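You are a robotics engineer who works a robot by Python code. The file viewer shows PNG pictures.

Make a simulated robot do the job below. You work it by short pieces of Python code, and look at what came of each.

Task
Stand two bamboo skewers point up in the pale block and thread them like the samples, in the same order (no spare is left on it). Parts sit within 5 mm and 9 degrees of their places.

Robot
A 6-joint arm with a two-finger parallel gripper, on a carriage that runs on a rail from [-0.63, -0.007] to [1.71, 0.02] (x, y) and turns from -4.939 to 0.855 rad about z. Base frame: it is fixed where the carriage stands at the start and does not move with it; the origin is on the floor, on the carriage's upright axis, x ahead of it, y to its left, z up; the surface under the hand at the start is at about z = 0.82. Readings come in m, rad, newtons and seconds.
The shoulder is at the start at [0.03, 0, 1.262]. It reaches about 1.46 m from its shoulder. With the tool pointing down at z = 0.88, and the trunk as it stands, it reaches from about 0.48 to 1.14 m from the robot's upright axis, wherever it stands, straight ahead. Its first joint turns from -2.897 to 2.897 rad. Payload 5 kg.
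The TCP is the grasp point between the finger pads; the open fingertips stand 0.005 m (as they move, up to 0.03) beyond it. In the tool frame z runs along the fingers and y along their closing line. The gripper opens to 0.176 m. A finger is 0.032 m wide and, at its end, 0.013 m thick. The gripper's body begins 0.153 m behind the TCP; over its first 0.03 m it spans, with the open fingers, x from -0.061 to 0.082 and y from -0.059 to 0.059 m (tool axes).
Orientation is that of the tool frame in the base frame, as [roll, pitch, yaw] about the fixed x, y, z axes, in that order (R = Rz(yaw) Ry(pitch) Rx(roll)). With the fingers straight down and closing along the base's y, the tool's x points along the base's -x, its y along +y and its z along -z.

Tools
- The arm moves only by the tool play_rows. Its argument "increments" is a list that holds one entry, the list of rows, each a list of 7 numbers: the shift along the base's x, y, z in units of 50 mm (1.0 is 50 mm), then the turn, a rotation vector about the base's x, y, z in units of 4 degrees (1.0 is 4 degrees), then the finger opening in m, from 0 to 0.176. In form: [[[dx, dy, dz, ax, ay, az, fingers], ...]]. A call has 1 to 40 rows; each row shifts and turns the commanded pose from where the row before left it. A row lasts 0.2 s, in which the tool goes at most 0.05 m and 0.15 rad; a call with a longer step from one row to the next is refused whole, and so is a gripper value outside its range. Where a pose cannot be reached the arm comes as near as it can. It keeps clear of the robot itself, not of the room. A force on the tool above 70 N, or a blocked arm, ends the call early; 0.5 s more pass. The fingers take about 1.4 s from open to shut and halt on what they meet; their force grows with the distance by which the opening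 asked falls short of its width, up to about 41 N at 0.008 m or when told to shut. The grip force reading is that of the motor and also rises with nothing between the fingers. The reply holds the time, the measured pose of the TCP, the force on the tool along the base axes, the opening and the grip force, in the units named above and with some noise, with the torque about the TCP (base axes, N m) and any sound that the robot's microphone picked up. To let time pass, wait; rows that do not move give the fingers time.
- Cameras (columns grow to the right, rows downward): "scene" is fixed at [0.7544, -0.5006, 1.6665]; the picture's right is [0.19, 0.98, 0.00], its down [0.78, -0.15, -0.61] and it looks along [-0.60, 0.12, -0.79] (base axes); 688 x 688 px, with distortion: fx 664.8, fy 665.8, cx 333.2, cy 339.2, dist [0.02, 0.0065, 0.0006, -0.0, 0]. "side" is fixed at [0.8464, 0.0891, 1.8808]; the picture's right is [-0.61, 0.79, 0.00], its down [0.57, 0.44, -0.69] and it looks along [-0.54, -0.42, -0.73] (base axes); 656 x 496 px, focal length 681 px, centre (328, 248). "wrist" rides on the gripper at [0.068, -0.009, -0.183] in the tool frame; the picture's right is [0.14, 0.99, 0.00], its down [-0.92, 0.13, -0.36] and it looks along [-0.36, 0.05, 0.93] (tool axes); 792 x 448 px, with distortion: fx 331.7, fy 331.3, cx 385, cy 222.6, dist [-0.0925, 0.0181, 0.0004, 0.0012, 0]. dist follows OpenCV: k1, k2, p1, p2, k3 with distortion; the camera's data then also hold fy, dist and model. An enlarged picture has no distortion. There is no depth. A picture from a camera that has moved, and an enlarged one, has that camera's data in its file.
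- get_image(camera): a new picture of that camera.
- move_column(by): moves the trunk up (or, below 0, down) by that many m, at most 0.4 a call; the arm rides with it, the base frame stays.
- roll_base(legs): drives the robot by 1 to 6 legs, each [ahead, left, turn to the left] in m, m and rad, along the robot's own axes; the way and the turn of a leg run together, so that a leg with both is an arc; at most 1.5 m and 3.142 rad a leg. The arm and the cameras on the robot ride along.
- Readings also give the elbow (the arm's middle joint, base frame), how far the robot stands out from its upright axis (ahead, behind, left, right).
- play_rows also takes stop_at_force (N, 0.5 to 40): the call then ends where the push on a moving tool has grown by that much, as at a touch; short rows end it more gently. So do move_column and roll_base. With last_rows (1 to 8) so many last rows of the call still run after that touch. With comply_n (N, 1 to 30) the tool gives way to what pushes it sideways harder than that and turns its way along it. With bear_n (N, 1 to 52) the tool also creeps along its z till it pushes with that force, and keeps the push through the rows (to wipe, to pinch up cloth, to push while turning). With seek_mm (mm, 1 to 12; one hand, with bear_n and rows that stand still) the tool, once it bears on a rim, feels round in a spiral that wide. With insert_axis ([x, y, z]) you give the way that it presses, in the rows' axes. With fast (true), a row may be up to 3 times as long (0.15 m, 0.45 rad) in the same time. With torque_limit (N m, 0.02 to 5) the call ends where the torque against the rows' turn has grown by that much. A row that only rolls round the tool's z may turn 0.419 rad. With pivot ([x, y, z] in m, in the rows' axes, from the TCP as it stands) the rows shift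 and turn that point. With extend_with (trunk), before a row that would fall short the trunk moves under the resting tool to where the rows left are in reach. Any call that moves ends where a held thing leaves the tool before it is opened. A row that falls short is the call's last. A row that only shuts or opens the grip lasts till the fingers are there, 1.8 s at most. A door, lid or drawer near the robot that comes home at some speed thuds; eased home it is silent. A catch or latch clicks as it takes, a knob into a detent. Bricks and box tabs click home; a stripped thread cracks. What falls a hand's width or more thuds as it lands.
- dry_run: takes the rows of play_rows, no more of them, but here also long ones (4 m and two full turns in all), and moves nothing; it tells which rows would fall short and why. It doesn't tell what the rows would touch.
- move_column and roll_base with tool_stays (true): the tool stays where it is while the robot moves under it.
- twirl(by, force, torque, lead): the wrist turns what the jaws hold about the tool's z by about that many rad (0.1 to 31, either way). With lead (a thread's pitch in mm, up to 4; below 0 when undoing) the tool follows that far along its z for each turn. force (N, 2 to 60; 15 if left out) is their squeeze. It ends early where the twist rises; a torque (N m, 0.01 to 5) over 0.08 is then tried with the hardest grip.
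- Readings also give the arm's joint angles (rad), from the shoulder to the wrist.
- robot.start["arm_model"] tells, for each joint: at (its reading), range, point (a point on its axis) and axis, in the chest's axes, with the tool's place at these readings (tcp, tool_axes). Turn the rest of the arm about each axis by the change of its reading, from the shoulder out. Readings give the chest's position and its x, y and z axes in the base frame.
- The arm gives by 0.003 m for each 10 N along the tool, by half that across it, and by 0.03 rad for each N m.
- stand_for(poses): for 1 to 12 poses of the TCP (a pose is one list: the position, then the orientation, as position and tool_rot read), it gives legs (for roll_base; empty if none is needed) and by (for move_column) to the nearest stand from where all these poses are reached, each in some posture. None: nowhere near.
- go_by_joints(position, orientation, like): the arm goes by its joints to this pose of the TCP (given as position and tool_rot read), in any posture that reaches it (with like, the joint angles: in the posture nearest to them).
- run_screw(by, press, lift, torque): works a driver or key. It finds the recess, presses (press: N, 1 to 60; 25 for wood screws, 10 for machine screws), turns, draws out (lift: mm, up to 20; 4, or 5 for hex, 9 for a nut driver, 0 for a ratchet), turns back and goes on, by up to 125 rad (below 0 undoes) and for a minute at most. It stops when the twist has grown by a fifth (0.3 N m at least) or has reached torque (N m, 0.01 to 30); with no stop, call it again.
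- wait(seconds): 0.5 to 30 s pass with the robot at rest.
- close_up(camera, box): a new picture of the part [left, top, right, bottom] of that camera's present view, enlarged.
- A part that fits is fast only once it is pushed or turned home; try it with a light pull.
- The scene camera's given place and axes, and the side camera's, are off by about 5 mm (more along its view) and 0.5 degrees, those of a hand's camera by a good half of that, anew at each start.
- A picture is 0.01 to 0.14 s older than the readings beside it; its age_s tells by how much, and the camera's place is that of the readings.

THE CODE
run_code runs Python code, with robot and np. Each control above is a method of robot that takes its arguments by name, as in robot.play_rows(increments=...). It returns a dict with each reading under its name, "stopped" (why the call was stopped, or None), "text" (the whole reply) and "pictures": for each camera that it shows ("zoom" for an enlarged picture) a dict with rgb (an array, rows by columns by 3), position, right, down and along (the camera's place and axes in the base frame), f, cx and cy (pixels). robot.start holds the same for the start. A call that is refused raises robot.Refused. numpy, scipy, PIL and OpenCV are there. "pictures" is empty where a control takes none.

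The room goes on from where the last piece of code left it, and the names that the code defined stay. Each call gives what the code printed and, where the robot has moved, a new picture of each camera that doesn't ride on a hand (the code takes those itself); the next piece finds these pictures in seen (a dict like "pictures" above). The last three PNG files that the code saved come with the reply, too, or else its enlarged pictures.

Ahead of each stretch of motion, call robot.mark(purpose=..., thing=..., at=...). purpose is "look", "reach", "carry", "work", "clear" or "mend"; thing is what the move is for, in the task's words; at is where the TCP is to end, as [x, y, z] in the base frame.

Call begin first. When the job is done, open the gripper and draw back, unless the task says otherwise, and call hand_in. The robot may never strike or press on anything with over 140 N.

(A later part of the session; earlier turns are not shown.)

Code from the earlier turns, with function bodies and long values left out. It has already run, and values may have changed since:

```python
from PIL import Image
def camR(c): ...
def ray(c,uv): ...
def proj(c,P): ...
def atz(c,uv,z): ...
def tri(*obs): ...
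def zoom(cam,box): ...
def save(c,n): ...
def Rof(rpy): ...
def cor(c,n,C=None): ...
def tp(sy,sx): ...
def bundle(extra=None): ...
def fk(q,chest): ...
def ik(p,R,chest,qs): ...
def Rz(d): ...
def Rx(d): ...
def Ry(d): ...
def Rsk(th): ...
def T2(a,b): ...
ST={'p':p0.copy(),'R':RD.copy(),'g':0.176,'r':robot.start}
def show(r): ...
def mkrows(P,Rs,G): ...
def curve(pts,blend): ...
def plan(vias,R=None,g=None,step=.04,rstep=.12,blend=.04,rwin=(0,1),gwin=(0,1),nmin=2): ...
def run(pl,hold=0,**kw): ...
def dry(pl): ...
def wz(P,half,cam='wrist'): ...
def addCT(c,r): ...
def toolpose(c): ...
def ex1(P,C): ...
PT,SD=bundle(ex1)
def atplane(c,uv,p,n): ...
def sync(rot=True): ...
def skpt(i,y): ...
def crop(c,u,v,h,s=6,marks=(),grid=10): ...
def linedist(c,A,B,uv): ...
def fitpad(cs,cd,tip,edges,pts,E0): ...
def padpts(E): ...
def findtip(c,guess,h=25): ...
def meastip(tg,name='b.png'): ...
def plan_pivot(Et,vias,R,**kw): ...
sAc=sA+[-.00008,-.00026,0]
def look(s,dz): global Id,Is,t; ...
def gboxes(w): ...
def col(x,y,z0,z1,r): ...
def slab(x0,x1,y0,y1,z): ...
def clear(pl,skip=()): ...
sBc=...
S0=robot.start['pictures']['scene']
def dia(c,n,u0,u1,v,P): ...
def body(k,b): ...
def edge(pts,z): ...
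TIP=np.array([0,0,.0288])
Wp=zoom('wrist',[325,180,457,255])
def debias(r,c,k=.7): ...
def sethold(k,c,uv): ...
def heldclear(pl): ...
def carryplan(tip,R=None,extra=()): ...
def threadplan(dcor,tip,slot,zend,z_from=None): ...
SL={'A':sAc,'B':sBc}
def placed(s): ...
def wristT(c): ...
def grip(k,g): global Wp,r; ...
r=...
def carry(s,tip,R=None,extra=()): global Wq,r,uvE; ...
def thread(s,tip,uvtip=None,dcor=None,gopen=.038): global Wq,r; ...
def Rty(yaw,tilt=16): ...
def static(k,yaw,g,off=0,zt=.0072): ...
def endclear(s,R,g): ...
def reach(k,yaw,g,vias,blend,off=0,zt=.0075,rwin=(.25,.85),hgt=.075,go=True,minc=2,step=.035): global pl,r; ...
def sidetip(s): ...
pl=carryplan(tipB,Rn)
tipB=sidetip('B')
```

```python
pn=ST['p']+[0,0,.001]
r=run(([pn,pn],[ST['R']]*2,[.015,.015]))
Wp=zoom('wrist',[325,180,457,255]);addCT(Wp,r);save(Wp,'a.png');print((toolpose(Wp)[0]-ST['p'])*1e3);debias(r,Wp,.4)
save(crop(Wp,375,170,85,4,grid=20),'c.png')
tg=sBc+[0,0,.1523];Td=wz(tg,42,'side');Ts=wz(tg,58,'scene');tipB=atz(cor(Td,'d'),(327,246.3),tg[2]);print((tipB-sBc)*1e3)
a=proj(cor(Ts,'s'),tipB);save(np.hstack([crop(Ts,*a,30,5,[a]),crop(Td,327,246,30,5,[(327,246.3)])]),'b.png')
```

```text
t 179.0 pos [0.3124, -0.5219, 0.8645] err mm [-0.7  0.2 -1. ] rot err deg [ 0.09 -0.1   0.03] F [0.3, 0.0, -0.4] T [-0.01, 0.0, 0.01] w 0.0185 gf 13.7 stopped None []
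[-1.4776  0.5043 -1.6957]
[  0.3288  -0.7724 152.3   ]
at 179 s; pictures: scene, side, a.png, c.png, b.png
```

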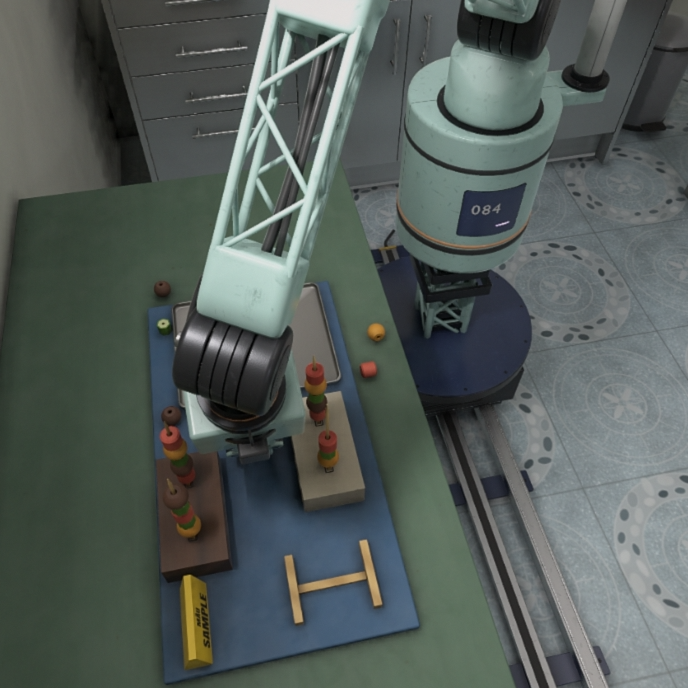

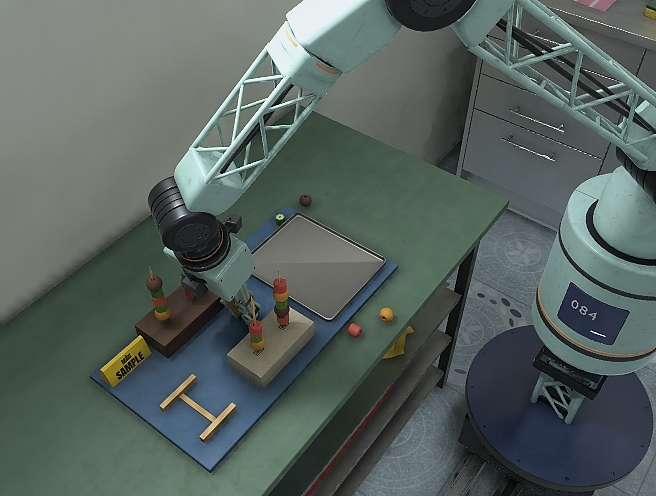

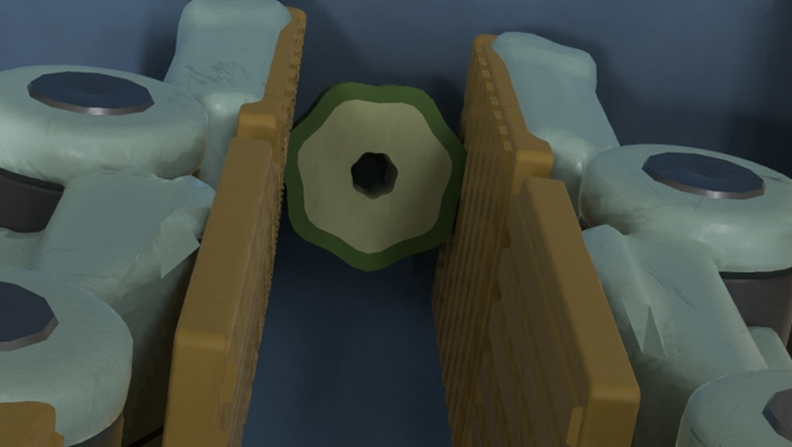

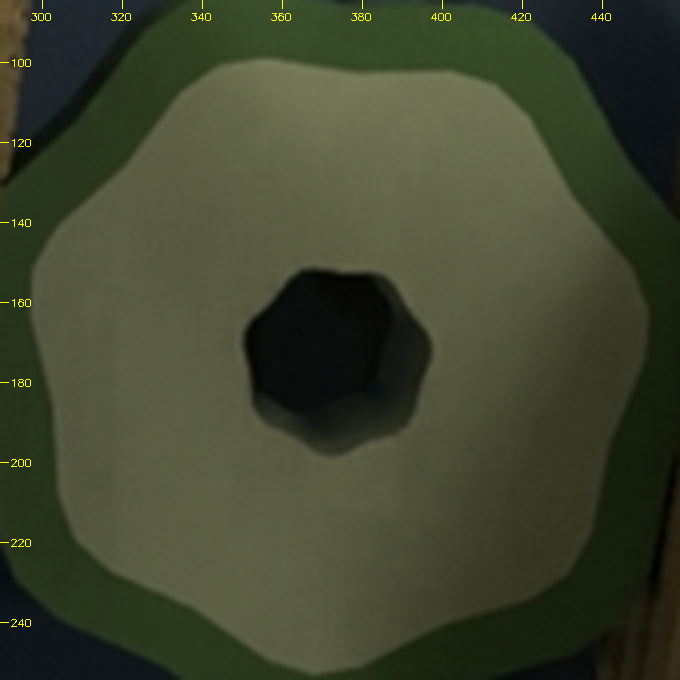

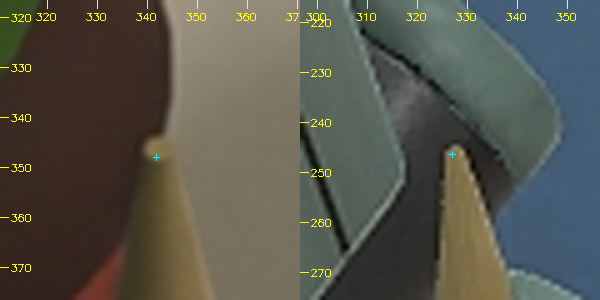

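```python
tipB=T2((Ts,(341.7,346.5)),(Td,(327.5,246)))[0];print((tipB-sBc)*1e3)
sethold('G3',Wp,(373.7,174))
pl=carryplan(tipB);cl=clear(pl);print(cl,heldclear(pl))
if min(v[0] for v in cl.values())>8: carry('B',tipB)
```

```text
[  0.113   -0.7355 152.3395]
held G3 top in tool [ 1.9716 -0.3029 18.757 ] moved [-1.1199  0.4297  0.    ]
{'sampleA': (22.5, 2), 'sampleB': (20.2, 1), 'block': (14.7, 1), 'sblock': (13.6, 1), 'skA': (26.6, 1), 'skB': (12.5, 13), 'onAB3': (34.9, 1), 'onAG2': (36.4, 1), 'onAO2': (27.9, 1), 'onAR1': (27.9, 1), 'onBG4': (39.3, 1), 'onBR2': (28.3, 1)} {'skB': (3.8, 13)}
13 {'sampleA': (22.5, 2), 'sampleB': (20.2, 1), 'block': (14.7, 1), 'sblock': (13.6, 1), 'skA': (26.6, 1), 'skB': (12.5, 13), 'onAB3': (34.9, 1), 'onAG2': (36.4, 1), 'onAO2': (27.9, 1), 'onAR1': (27.9, 1), 'onBG4': (39.3, 1), 'onBR2': (28.3, 1)} {'skB': (3.8, 13)} every row is in reach
t 182.1 pos [0.3793, -0.4317, 1.0638] err mm [ 1.4 -0.2 -0. ] rot err deg [ 0.08 -0.19  0.02] F [0.7, 0.1, 0.1] T [-0.04, 0.0, -0.01] w 0.0185 gf 13.2 stopped None []
wrist pose err [ 0.4493 -0.8131  0.6851]
tip if aligned [364.3955 163.9333] hole foot [366.567  166.3312]
at 182 s; pictures: scene, side, a.png, c.png
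```

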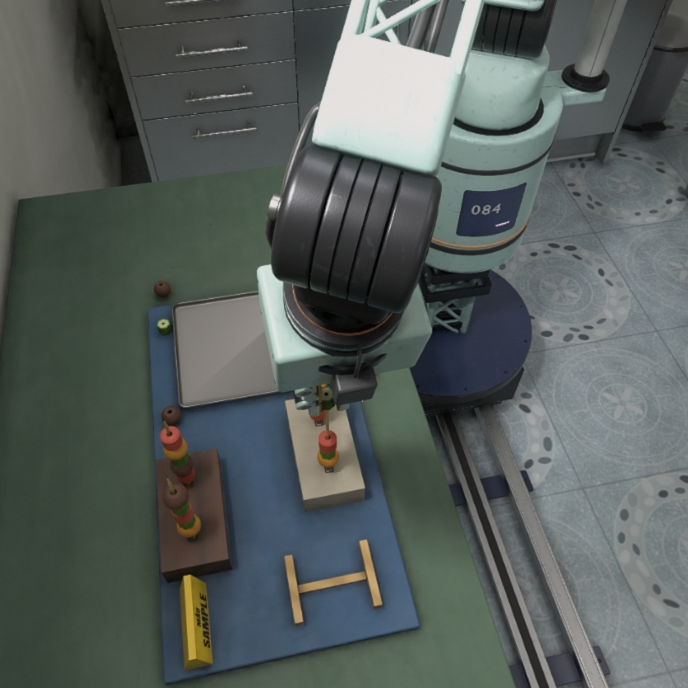

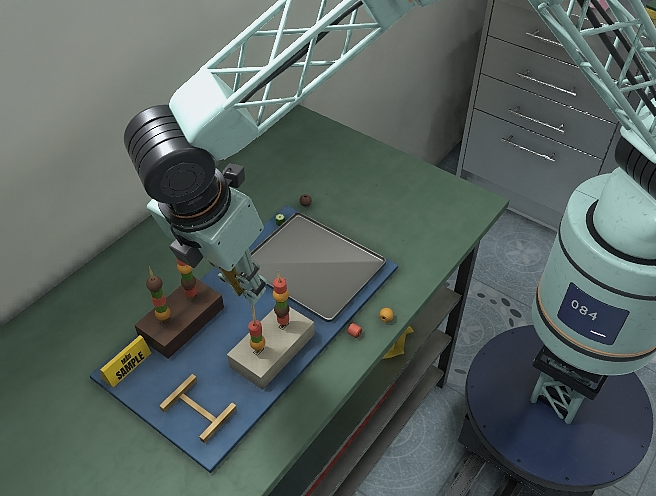

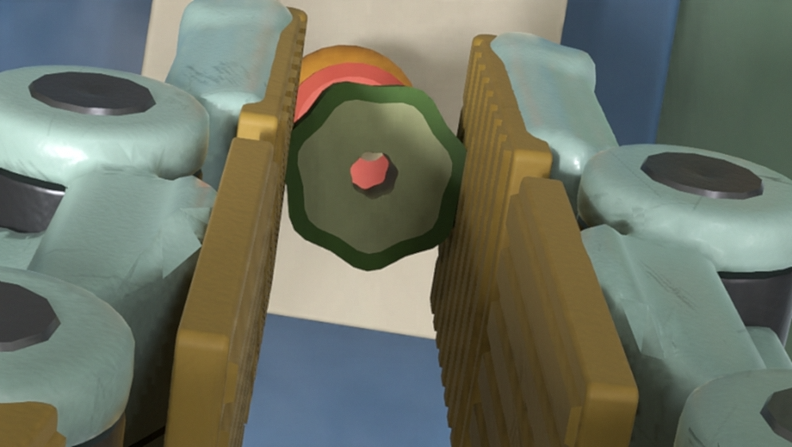

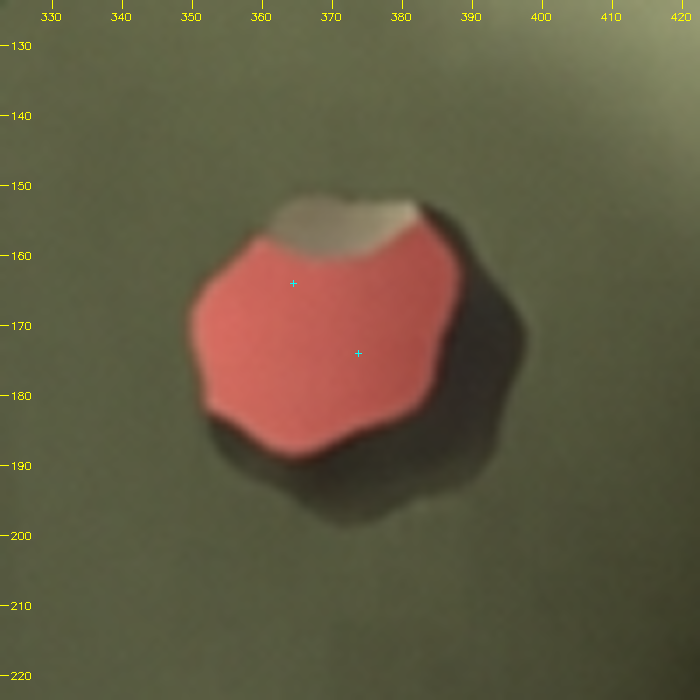

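```python
thread('B',tipB,(374,148.5),gopen=.038)
if not r['stopped']:
    prev=np.array(Image.open('a.png'))
    if reach('B1',3,.038,[[.004,0,.115],[-.15,-.05,.10]],[.035,.06],zt=.0075,rwin=(.3,.8),hgt=.10,minc=4):
        tipB,e=meastip(sBc+[0,0,.152]);print((tipB-sBc)*1e3,e)
        save(np.vstack([prev,Wp['rgb']]),'a.png')
```

```text
dcor [-1.9957  0.8123 -0.    ]
t 186.4 pos [0.3769, -0.4302, 0.9843] err mm [ 1.   0.1 -0.1] rot err deg [ 0.08 -0.07  0.02] F [0.1, -0.4, 0.6] T [0.02, 0.01, 0.0] w 0.0185 gf 13.2 stopped None []
t 187.1 pos [0.3769, -0.4301, 0.9843] err mm [ 0.   0.4 -0.1] rot err deg [ 0.08 -0.07  0.02] F [0.3, -0.4, 0.3] T [0.01, -0.03, 0.02] w 0.0378 gf 0.0 stopped None []
22 {'skA': (34.0, 7), 'B1': (5.0, 22), 'skB': (15.9, 1), 'matedge': (16.8, 22), 'tray': (21.2, 22), 'onBG4': (31.6, 1), 'onBR2': (11.8, 1), 'onBG3': (9.0, 1)} every row is in reach
t 192.0 pos [-0.0095, -0.6385, 0.8536] err mm [0.8 0.4 0.6] rot err deg [ 0.07  0.28 -0.15] F [0.6, 0.5, 0.8] T [-0.1, 0.01, 0.0] w 0.0378 gf 0.0 stopped None []
t 192.5 pos [-0.0095, -0.6387, 0.8533] err mm [0.8 0.2 0.3] rot err deg [ 0.07  0.28 -0.15] F [1.0, 0.8, -0.1] T [0.02, 0.02, 0.0] w 0.026 gf 5.0 stopped None []
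wrist pose err [1.0033 0.1462 0.0173]
expected [379.8564 163.9939]
[  0.1087  -0.8396 152.302 ] [0.11, 0.11]
at 193 s; pictures: scene, side, c.png, b.png, a.png
```

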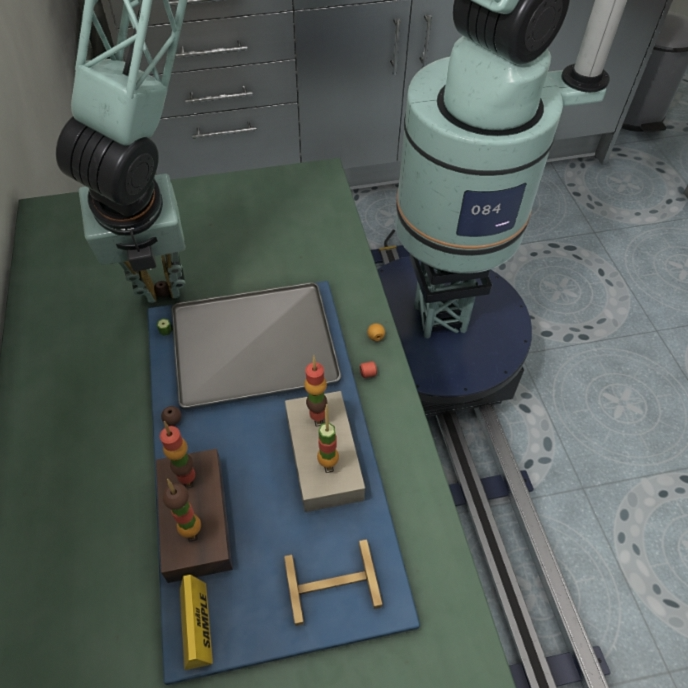

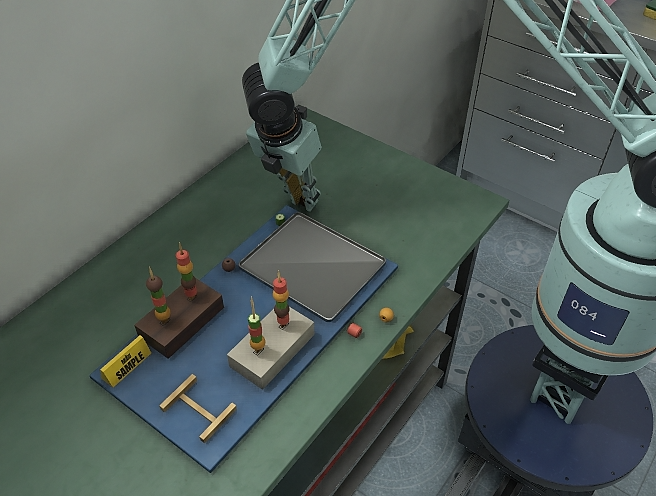

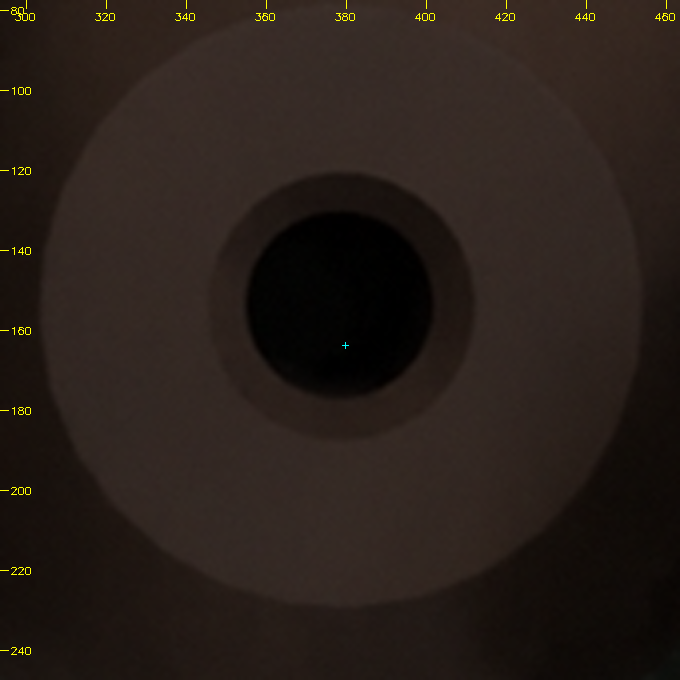

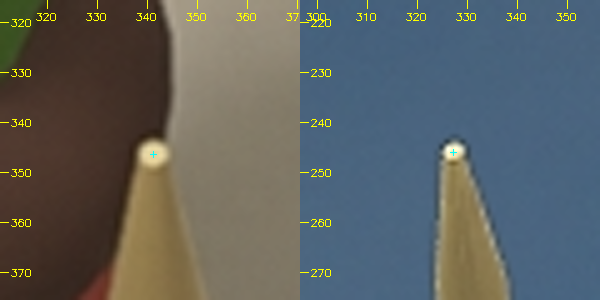

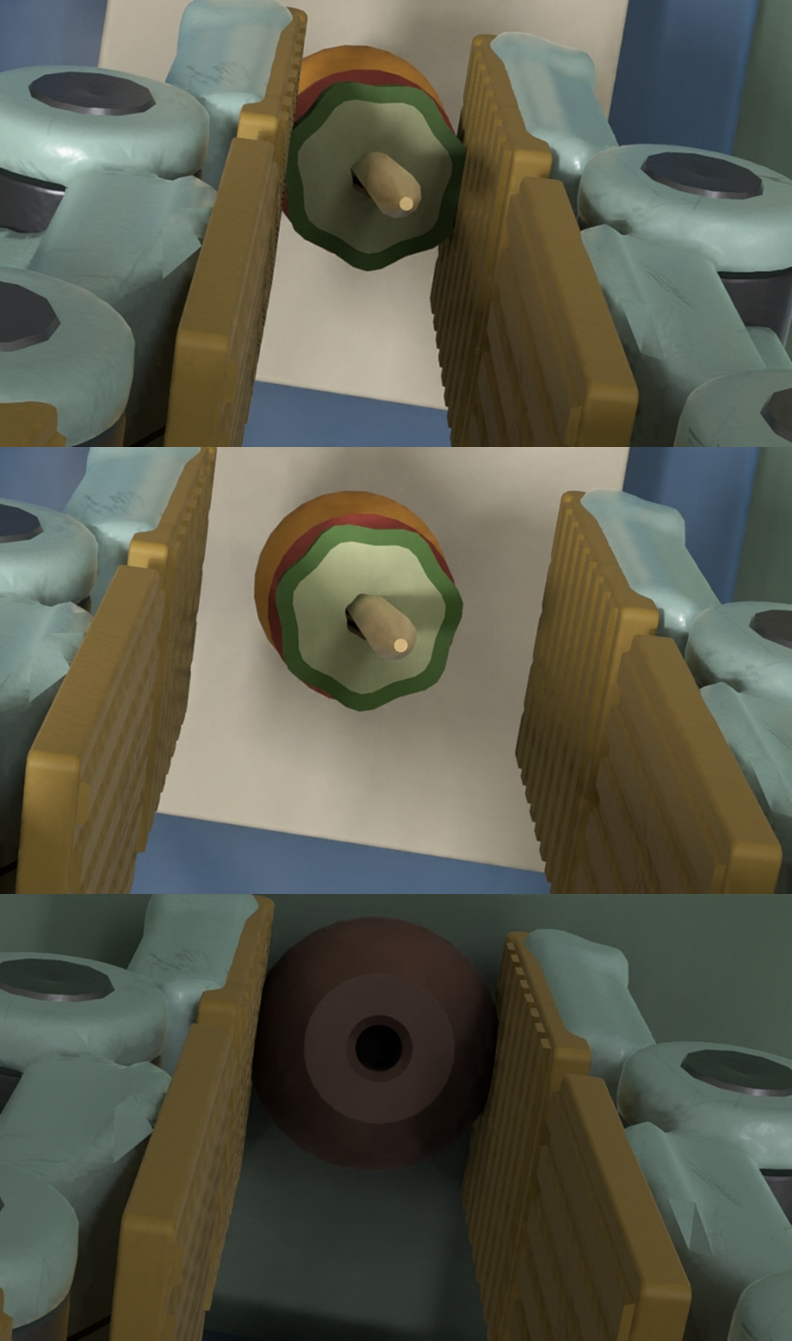

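```python
sethold('B1',Wp,(379,154));carry('B',tipB,extra=[np.array([.23,-.506,1.068])])
```

```text
held B1 top in tool [ 5.7574 -0.3344 14.2458] moved [-0.9999 -0.2867 -0.    ]
20 {'skB': (15.3, 20), 'matedge': (18.1, 1), 'tray': (21.2, 1)} {'skB': (3.8, 20)} every row is in reach
t 197.1 pos [0.3805, -0.4314, 1.0631] err mm [ 0.2 -0.2 -0.5] rot err deg [-0.12  0.01 -0.01] F [-1.5, 0.6, -0.4] T [-0.03, -0.03, -0.01] w 0.026 gf 5.4 stopped None []
wrist pose err [-0.6964 -0.3757 -0.6736]
tip if aligned [366.4793 144.5856] hole foot [368.7929 146.3697]
at 197 s; pictures: scene, side, a.png, c.png
```

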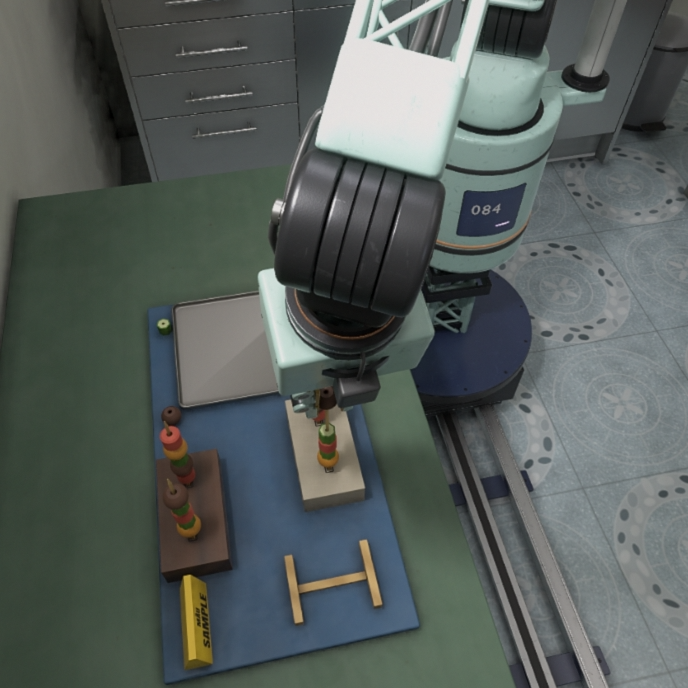

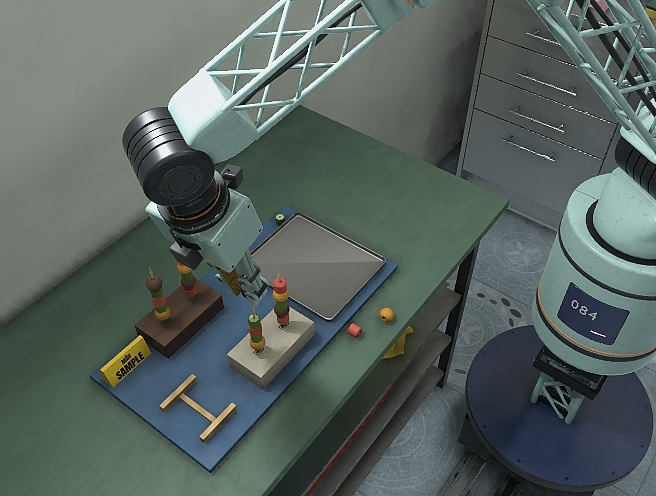

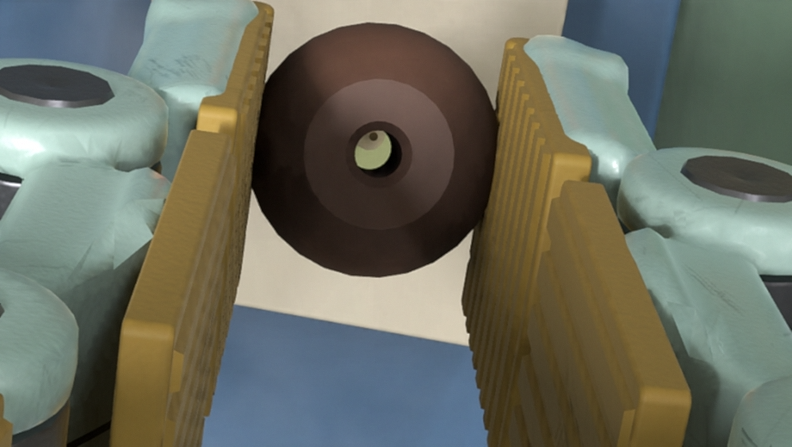

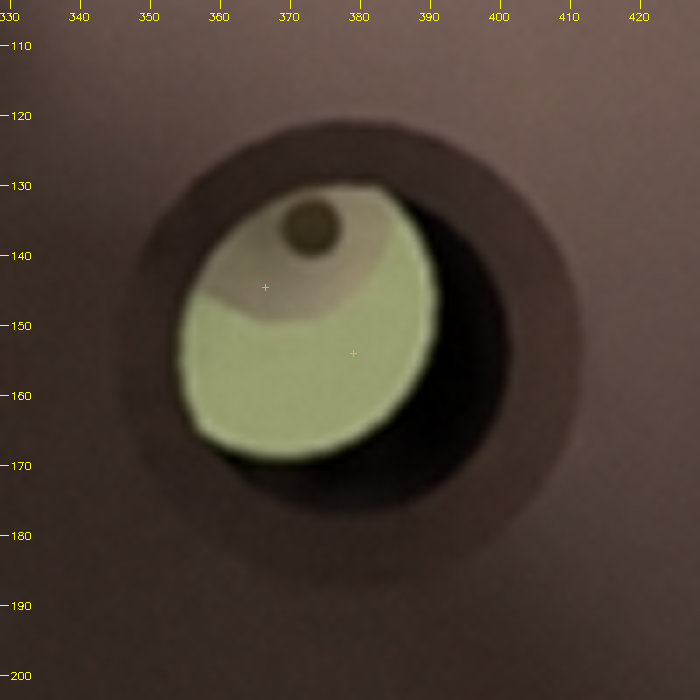

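```python
thread('B',tipB,(373,136.3),gopen=.046)
if not r['stopped']:
    p=ST['p'];pl=plan([p+[0,0,.14],p+[-.16,-.02,.21]],g=.09,blend=.06,step=.035,gwin=(0,.5));print(clear(pl),dry(pl))
    robot.mark(purpose='clear',thing='threaded skewers',at=[float(x) for x in pl[0][-1]])
    r=run(pl)
    for s in'AB':
        t=meastip(SL[s]+[0,0,.152]);print(s,(t[0]-SL[s])*1e3,t[1])
    Fs=wz((sAc+sBc)/2+[0,0,.075],75,'scene');Fd=wz((sAc+sBc)/2+[0,0,.075],52,'side');Fa=zoom('side',[125,230,315,374])
    save(Fs,'a.png');save(Fd,'b.png');save(Fa,'c.png')
```

```text
dcor [-1.1092  0.5709 -0.    ]
t 200.7 pos [0.3799, -0.4302, 1.0023] err mm [0.7 0.2 0.1] rot err deg [ 0.07 -0.15 -0.06] F [-0.3, 0.0, -0.6] T [0.05, 0.0, -0.02] w 0.026 gf 5.0 stopped None []
t 201.3 pos [0.3798, -0.4301, 1.0024] err mm [0.1 0.3 0.2] rot err deg [ 0.07 -0.15 -0.06] F [0.1, 0.4, 0.3] T [0.02, 0.01, 0.0] w 0.0456 gf 0.1 stopped None []
{'skB': (20.9, 1), 'onBR2': (29.6, 1), 'onBG3': (17.4, 1), 'onBB1': (9.4, 1)} every row is in reach
t 204.3 pos [0.2191, -0.4511, 1.2115] err mm [-0.6 -0.7 -0.7] rot err deg [-0.1  -0.33  0.11] F [-0.5, -0.2, 0.6] T [0.02, -0.04, 0.03] w 0.0895 gf 0.0 stopped None []
A [  0.1057  -2.5242 152.2782] [0.05, 0.05]
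B [  0.209   -2.6375 152.2849] [0.1, 0.1]
at 204 s; pictures: scene, side, a.png, b.png, c.png
```

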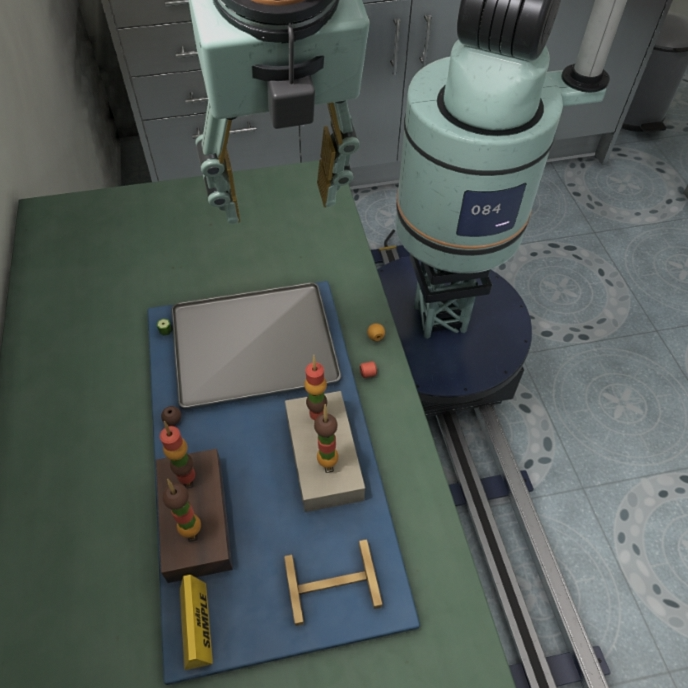

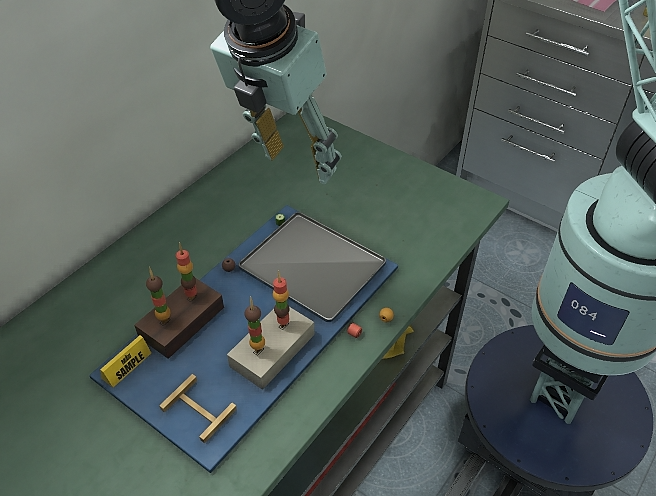

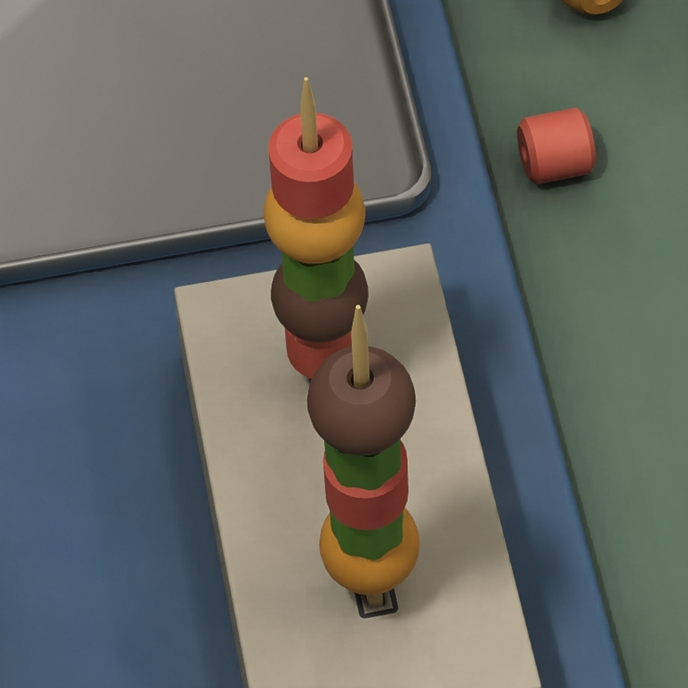

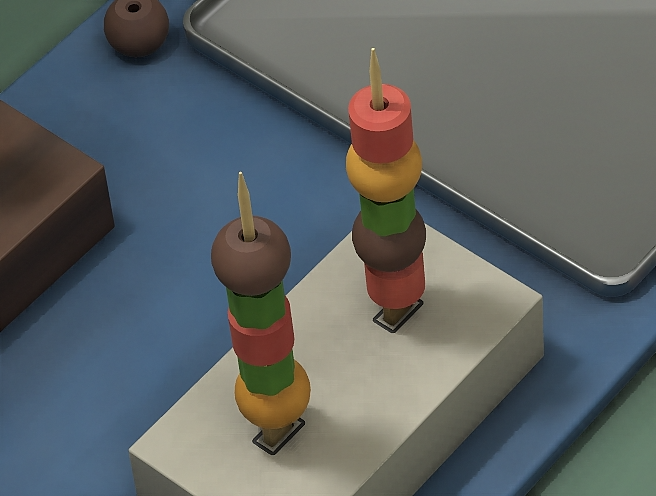

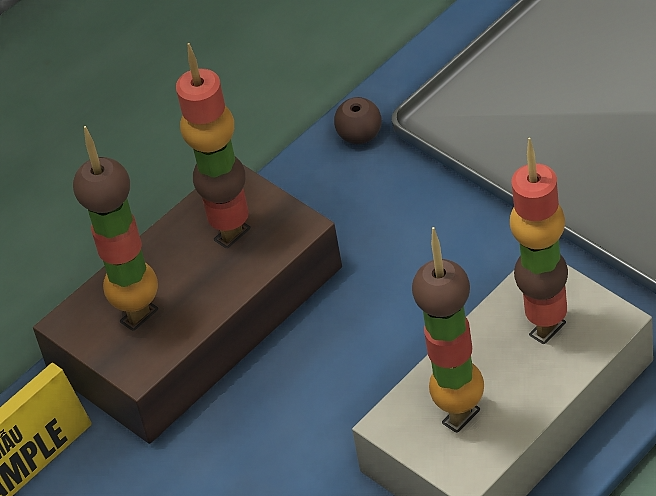

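```python
print('topA',T2((Fs,(310,143.5)),(Fd,(379,103.5))),'sample',PT['topSA'],'slot',sAc)
print('topB',T2((Fs,(360,378.5)),(Fd,(248,234.5))),'sample',PT['topSB'],'slot',sBc)
print('block',T2((Fs,(430,244)),(Fd,(542,295)))[0]-PT['c2'])
N=robot.get_image(camera='scene')['pictures']['scene']['rgb']
save(np.hstack([S0['rgb'][240:688,100:440],N[240:688,100:440]]),'a.png')
```

```text
topA (array([ 0.3004, -0.4341,  0.9921]), [0.1, 0.1]) sample [ 0.3577 -0.6118  0.9938] slot [ 0.3007 -0.4321  0.87  ]
topB (array([ 0.3713, -0.4338,  0.9883]), [0.11, 0.11]) sample [ 0.4277 -0.6109  0.9896] slot [ 0.3708 -0.4313  0.87  ]
block [ 0.0003 -0.0001  0.0004]
at 204 s; pictures: a.png
```

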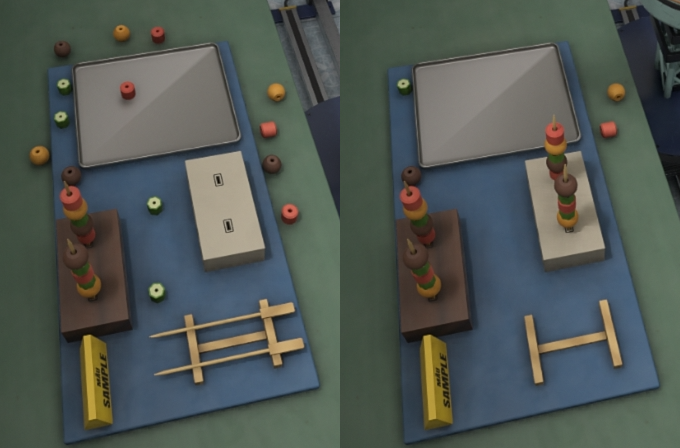

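Request:
hand_in()

```text
Handed in.
```

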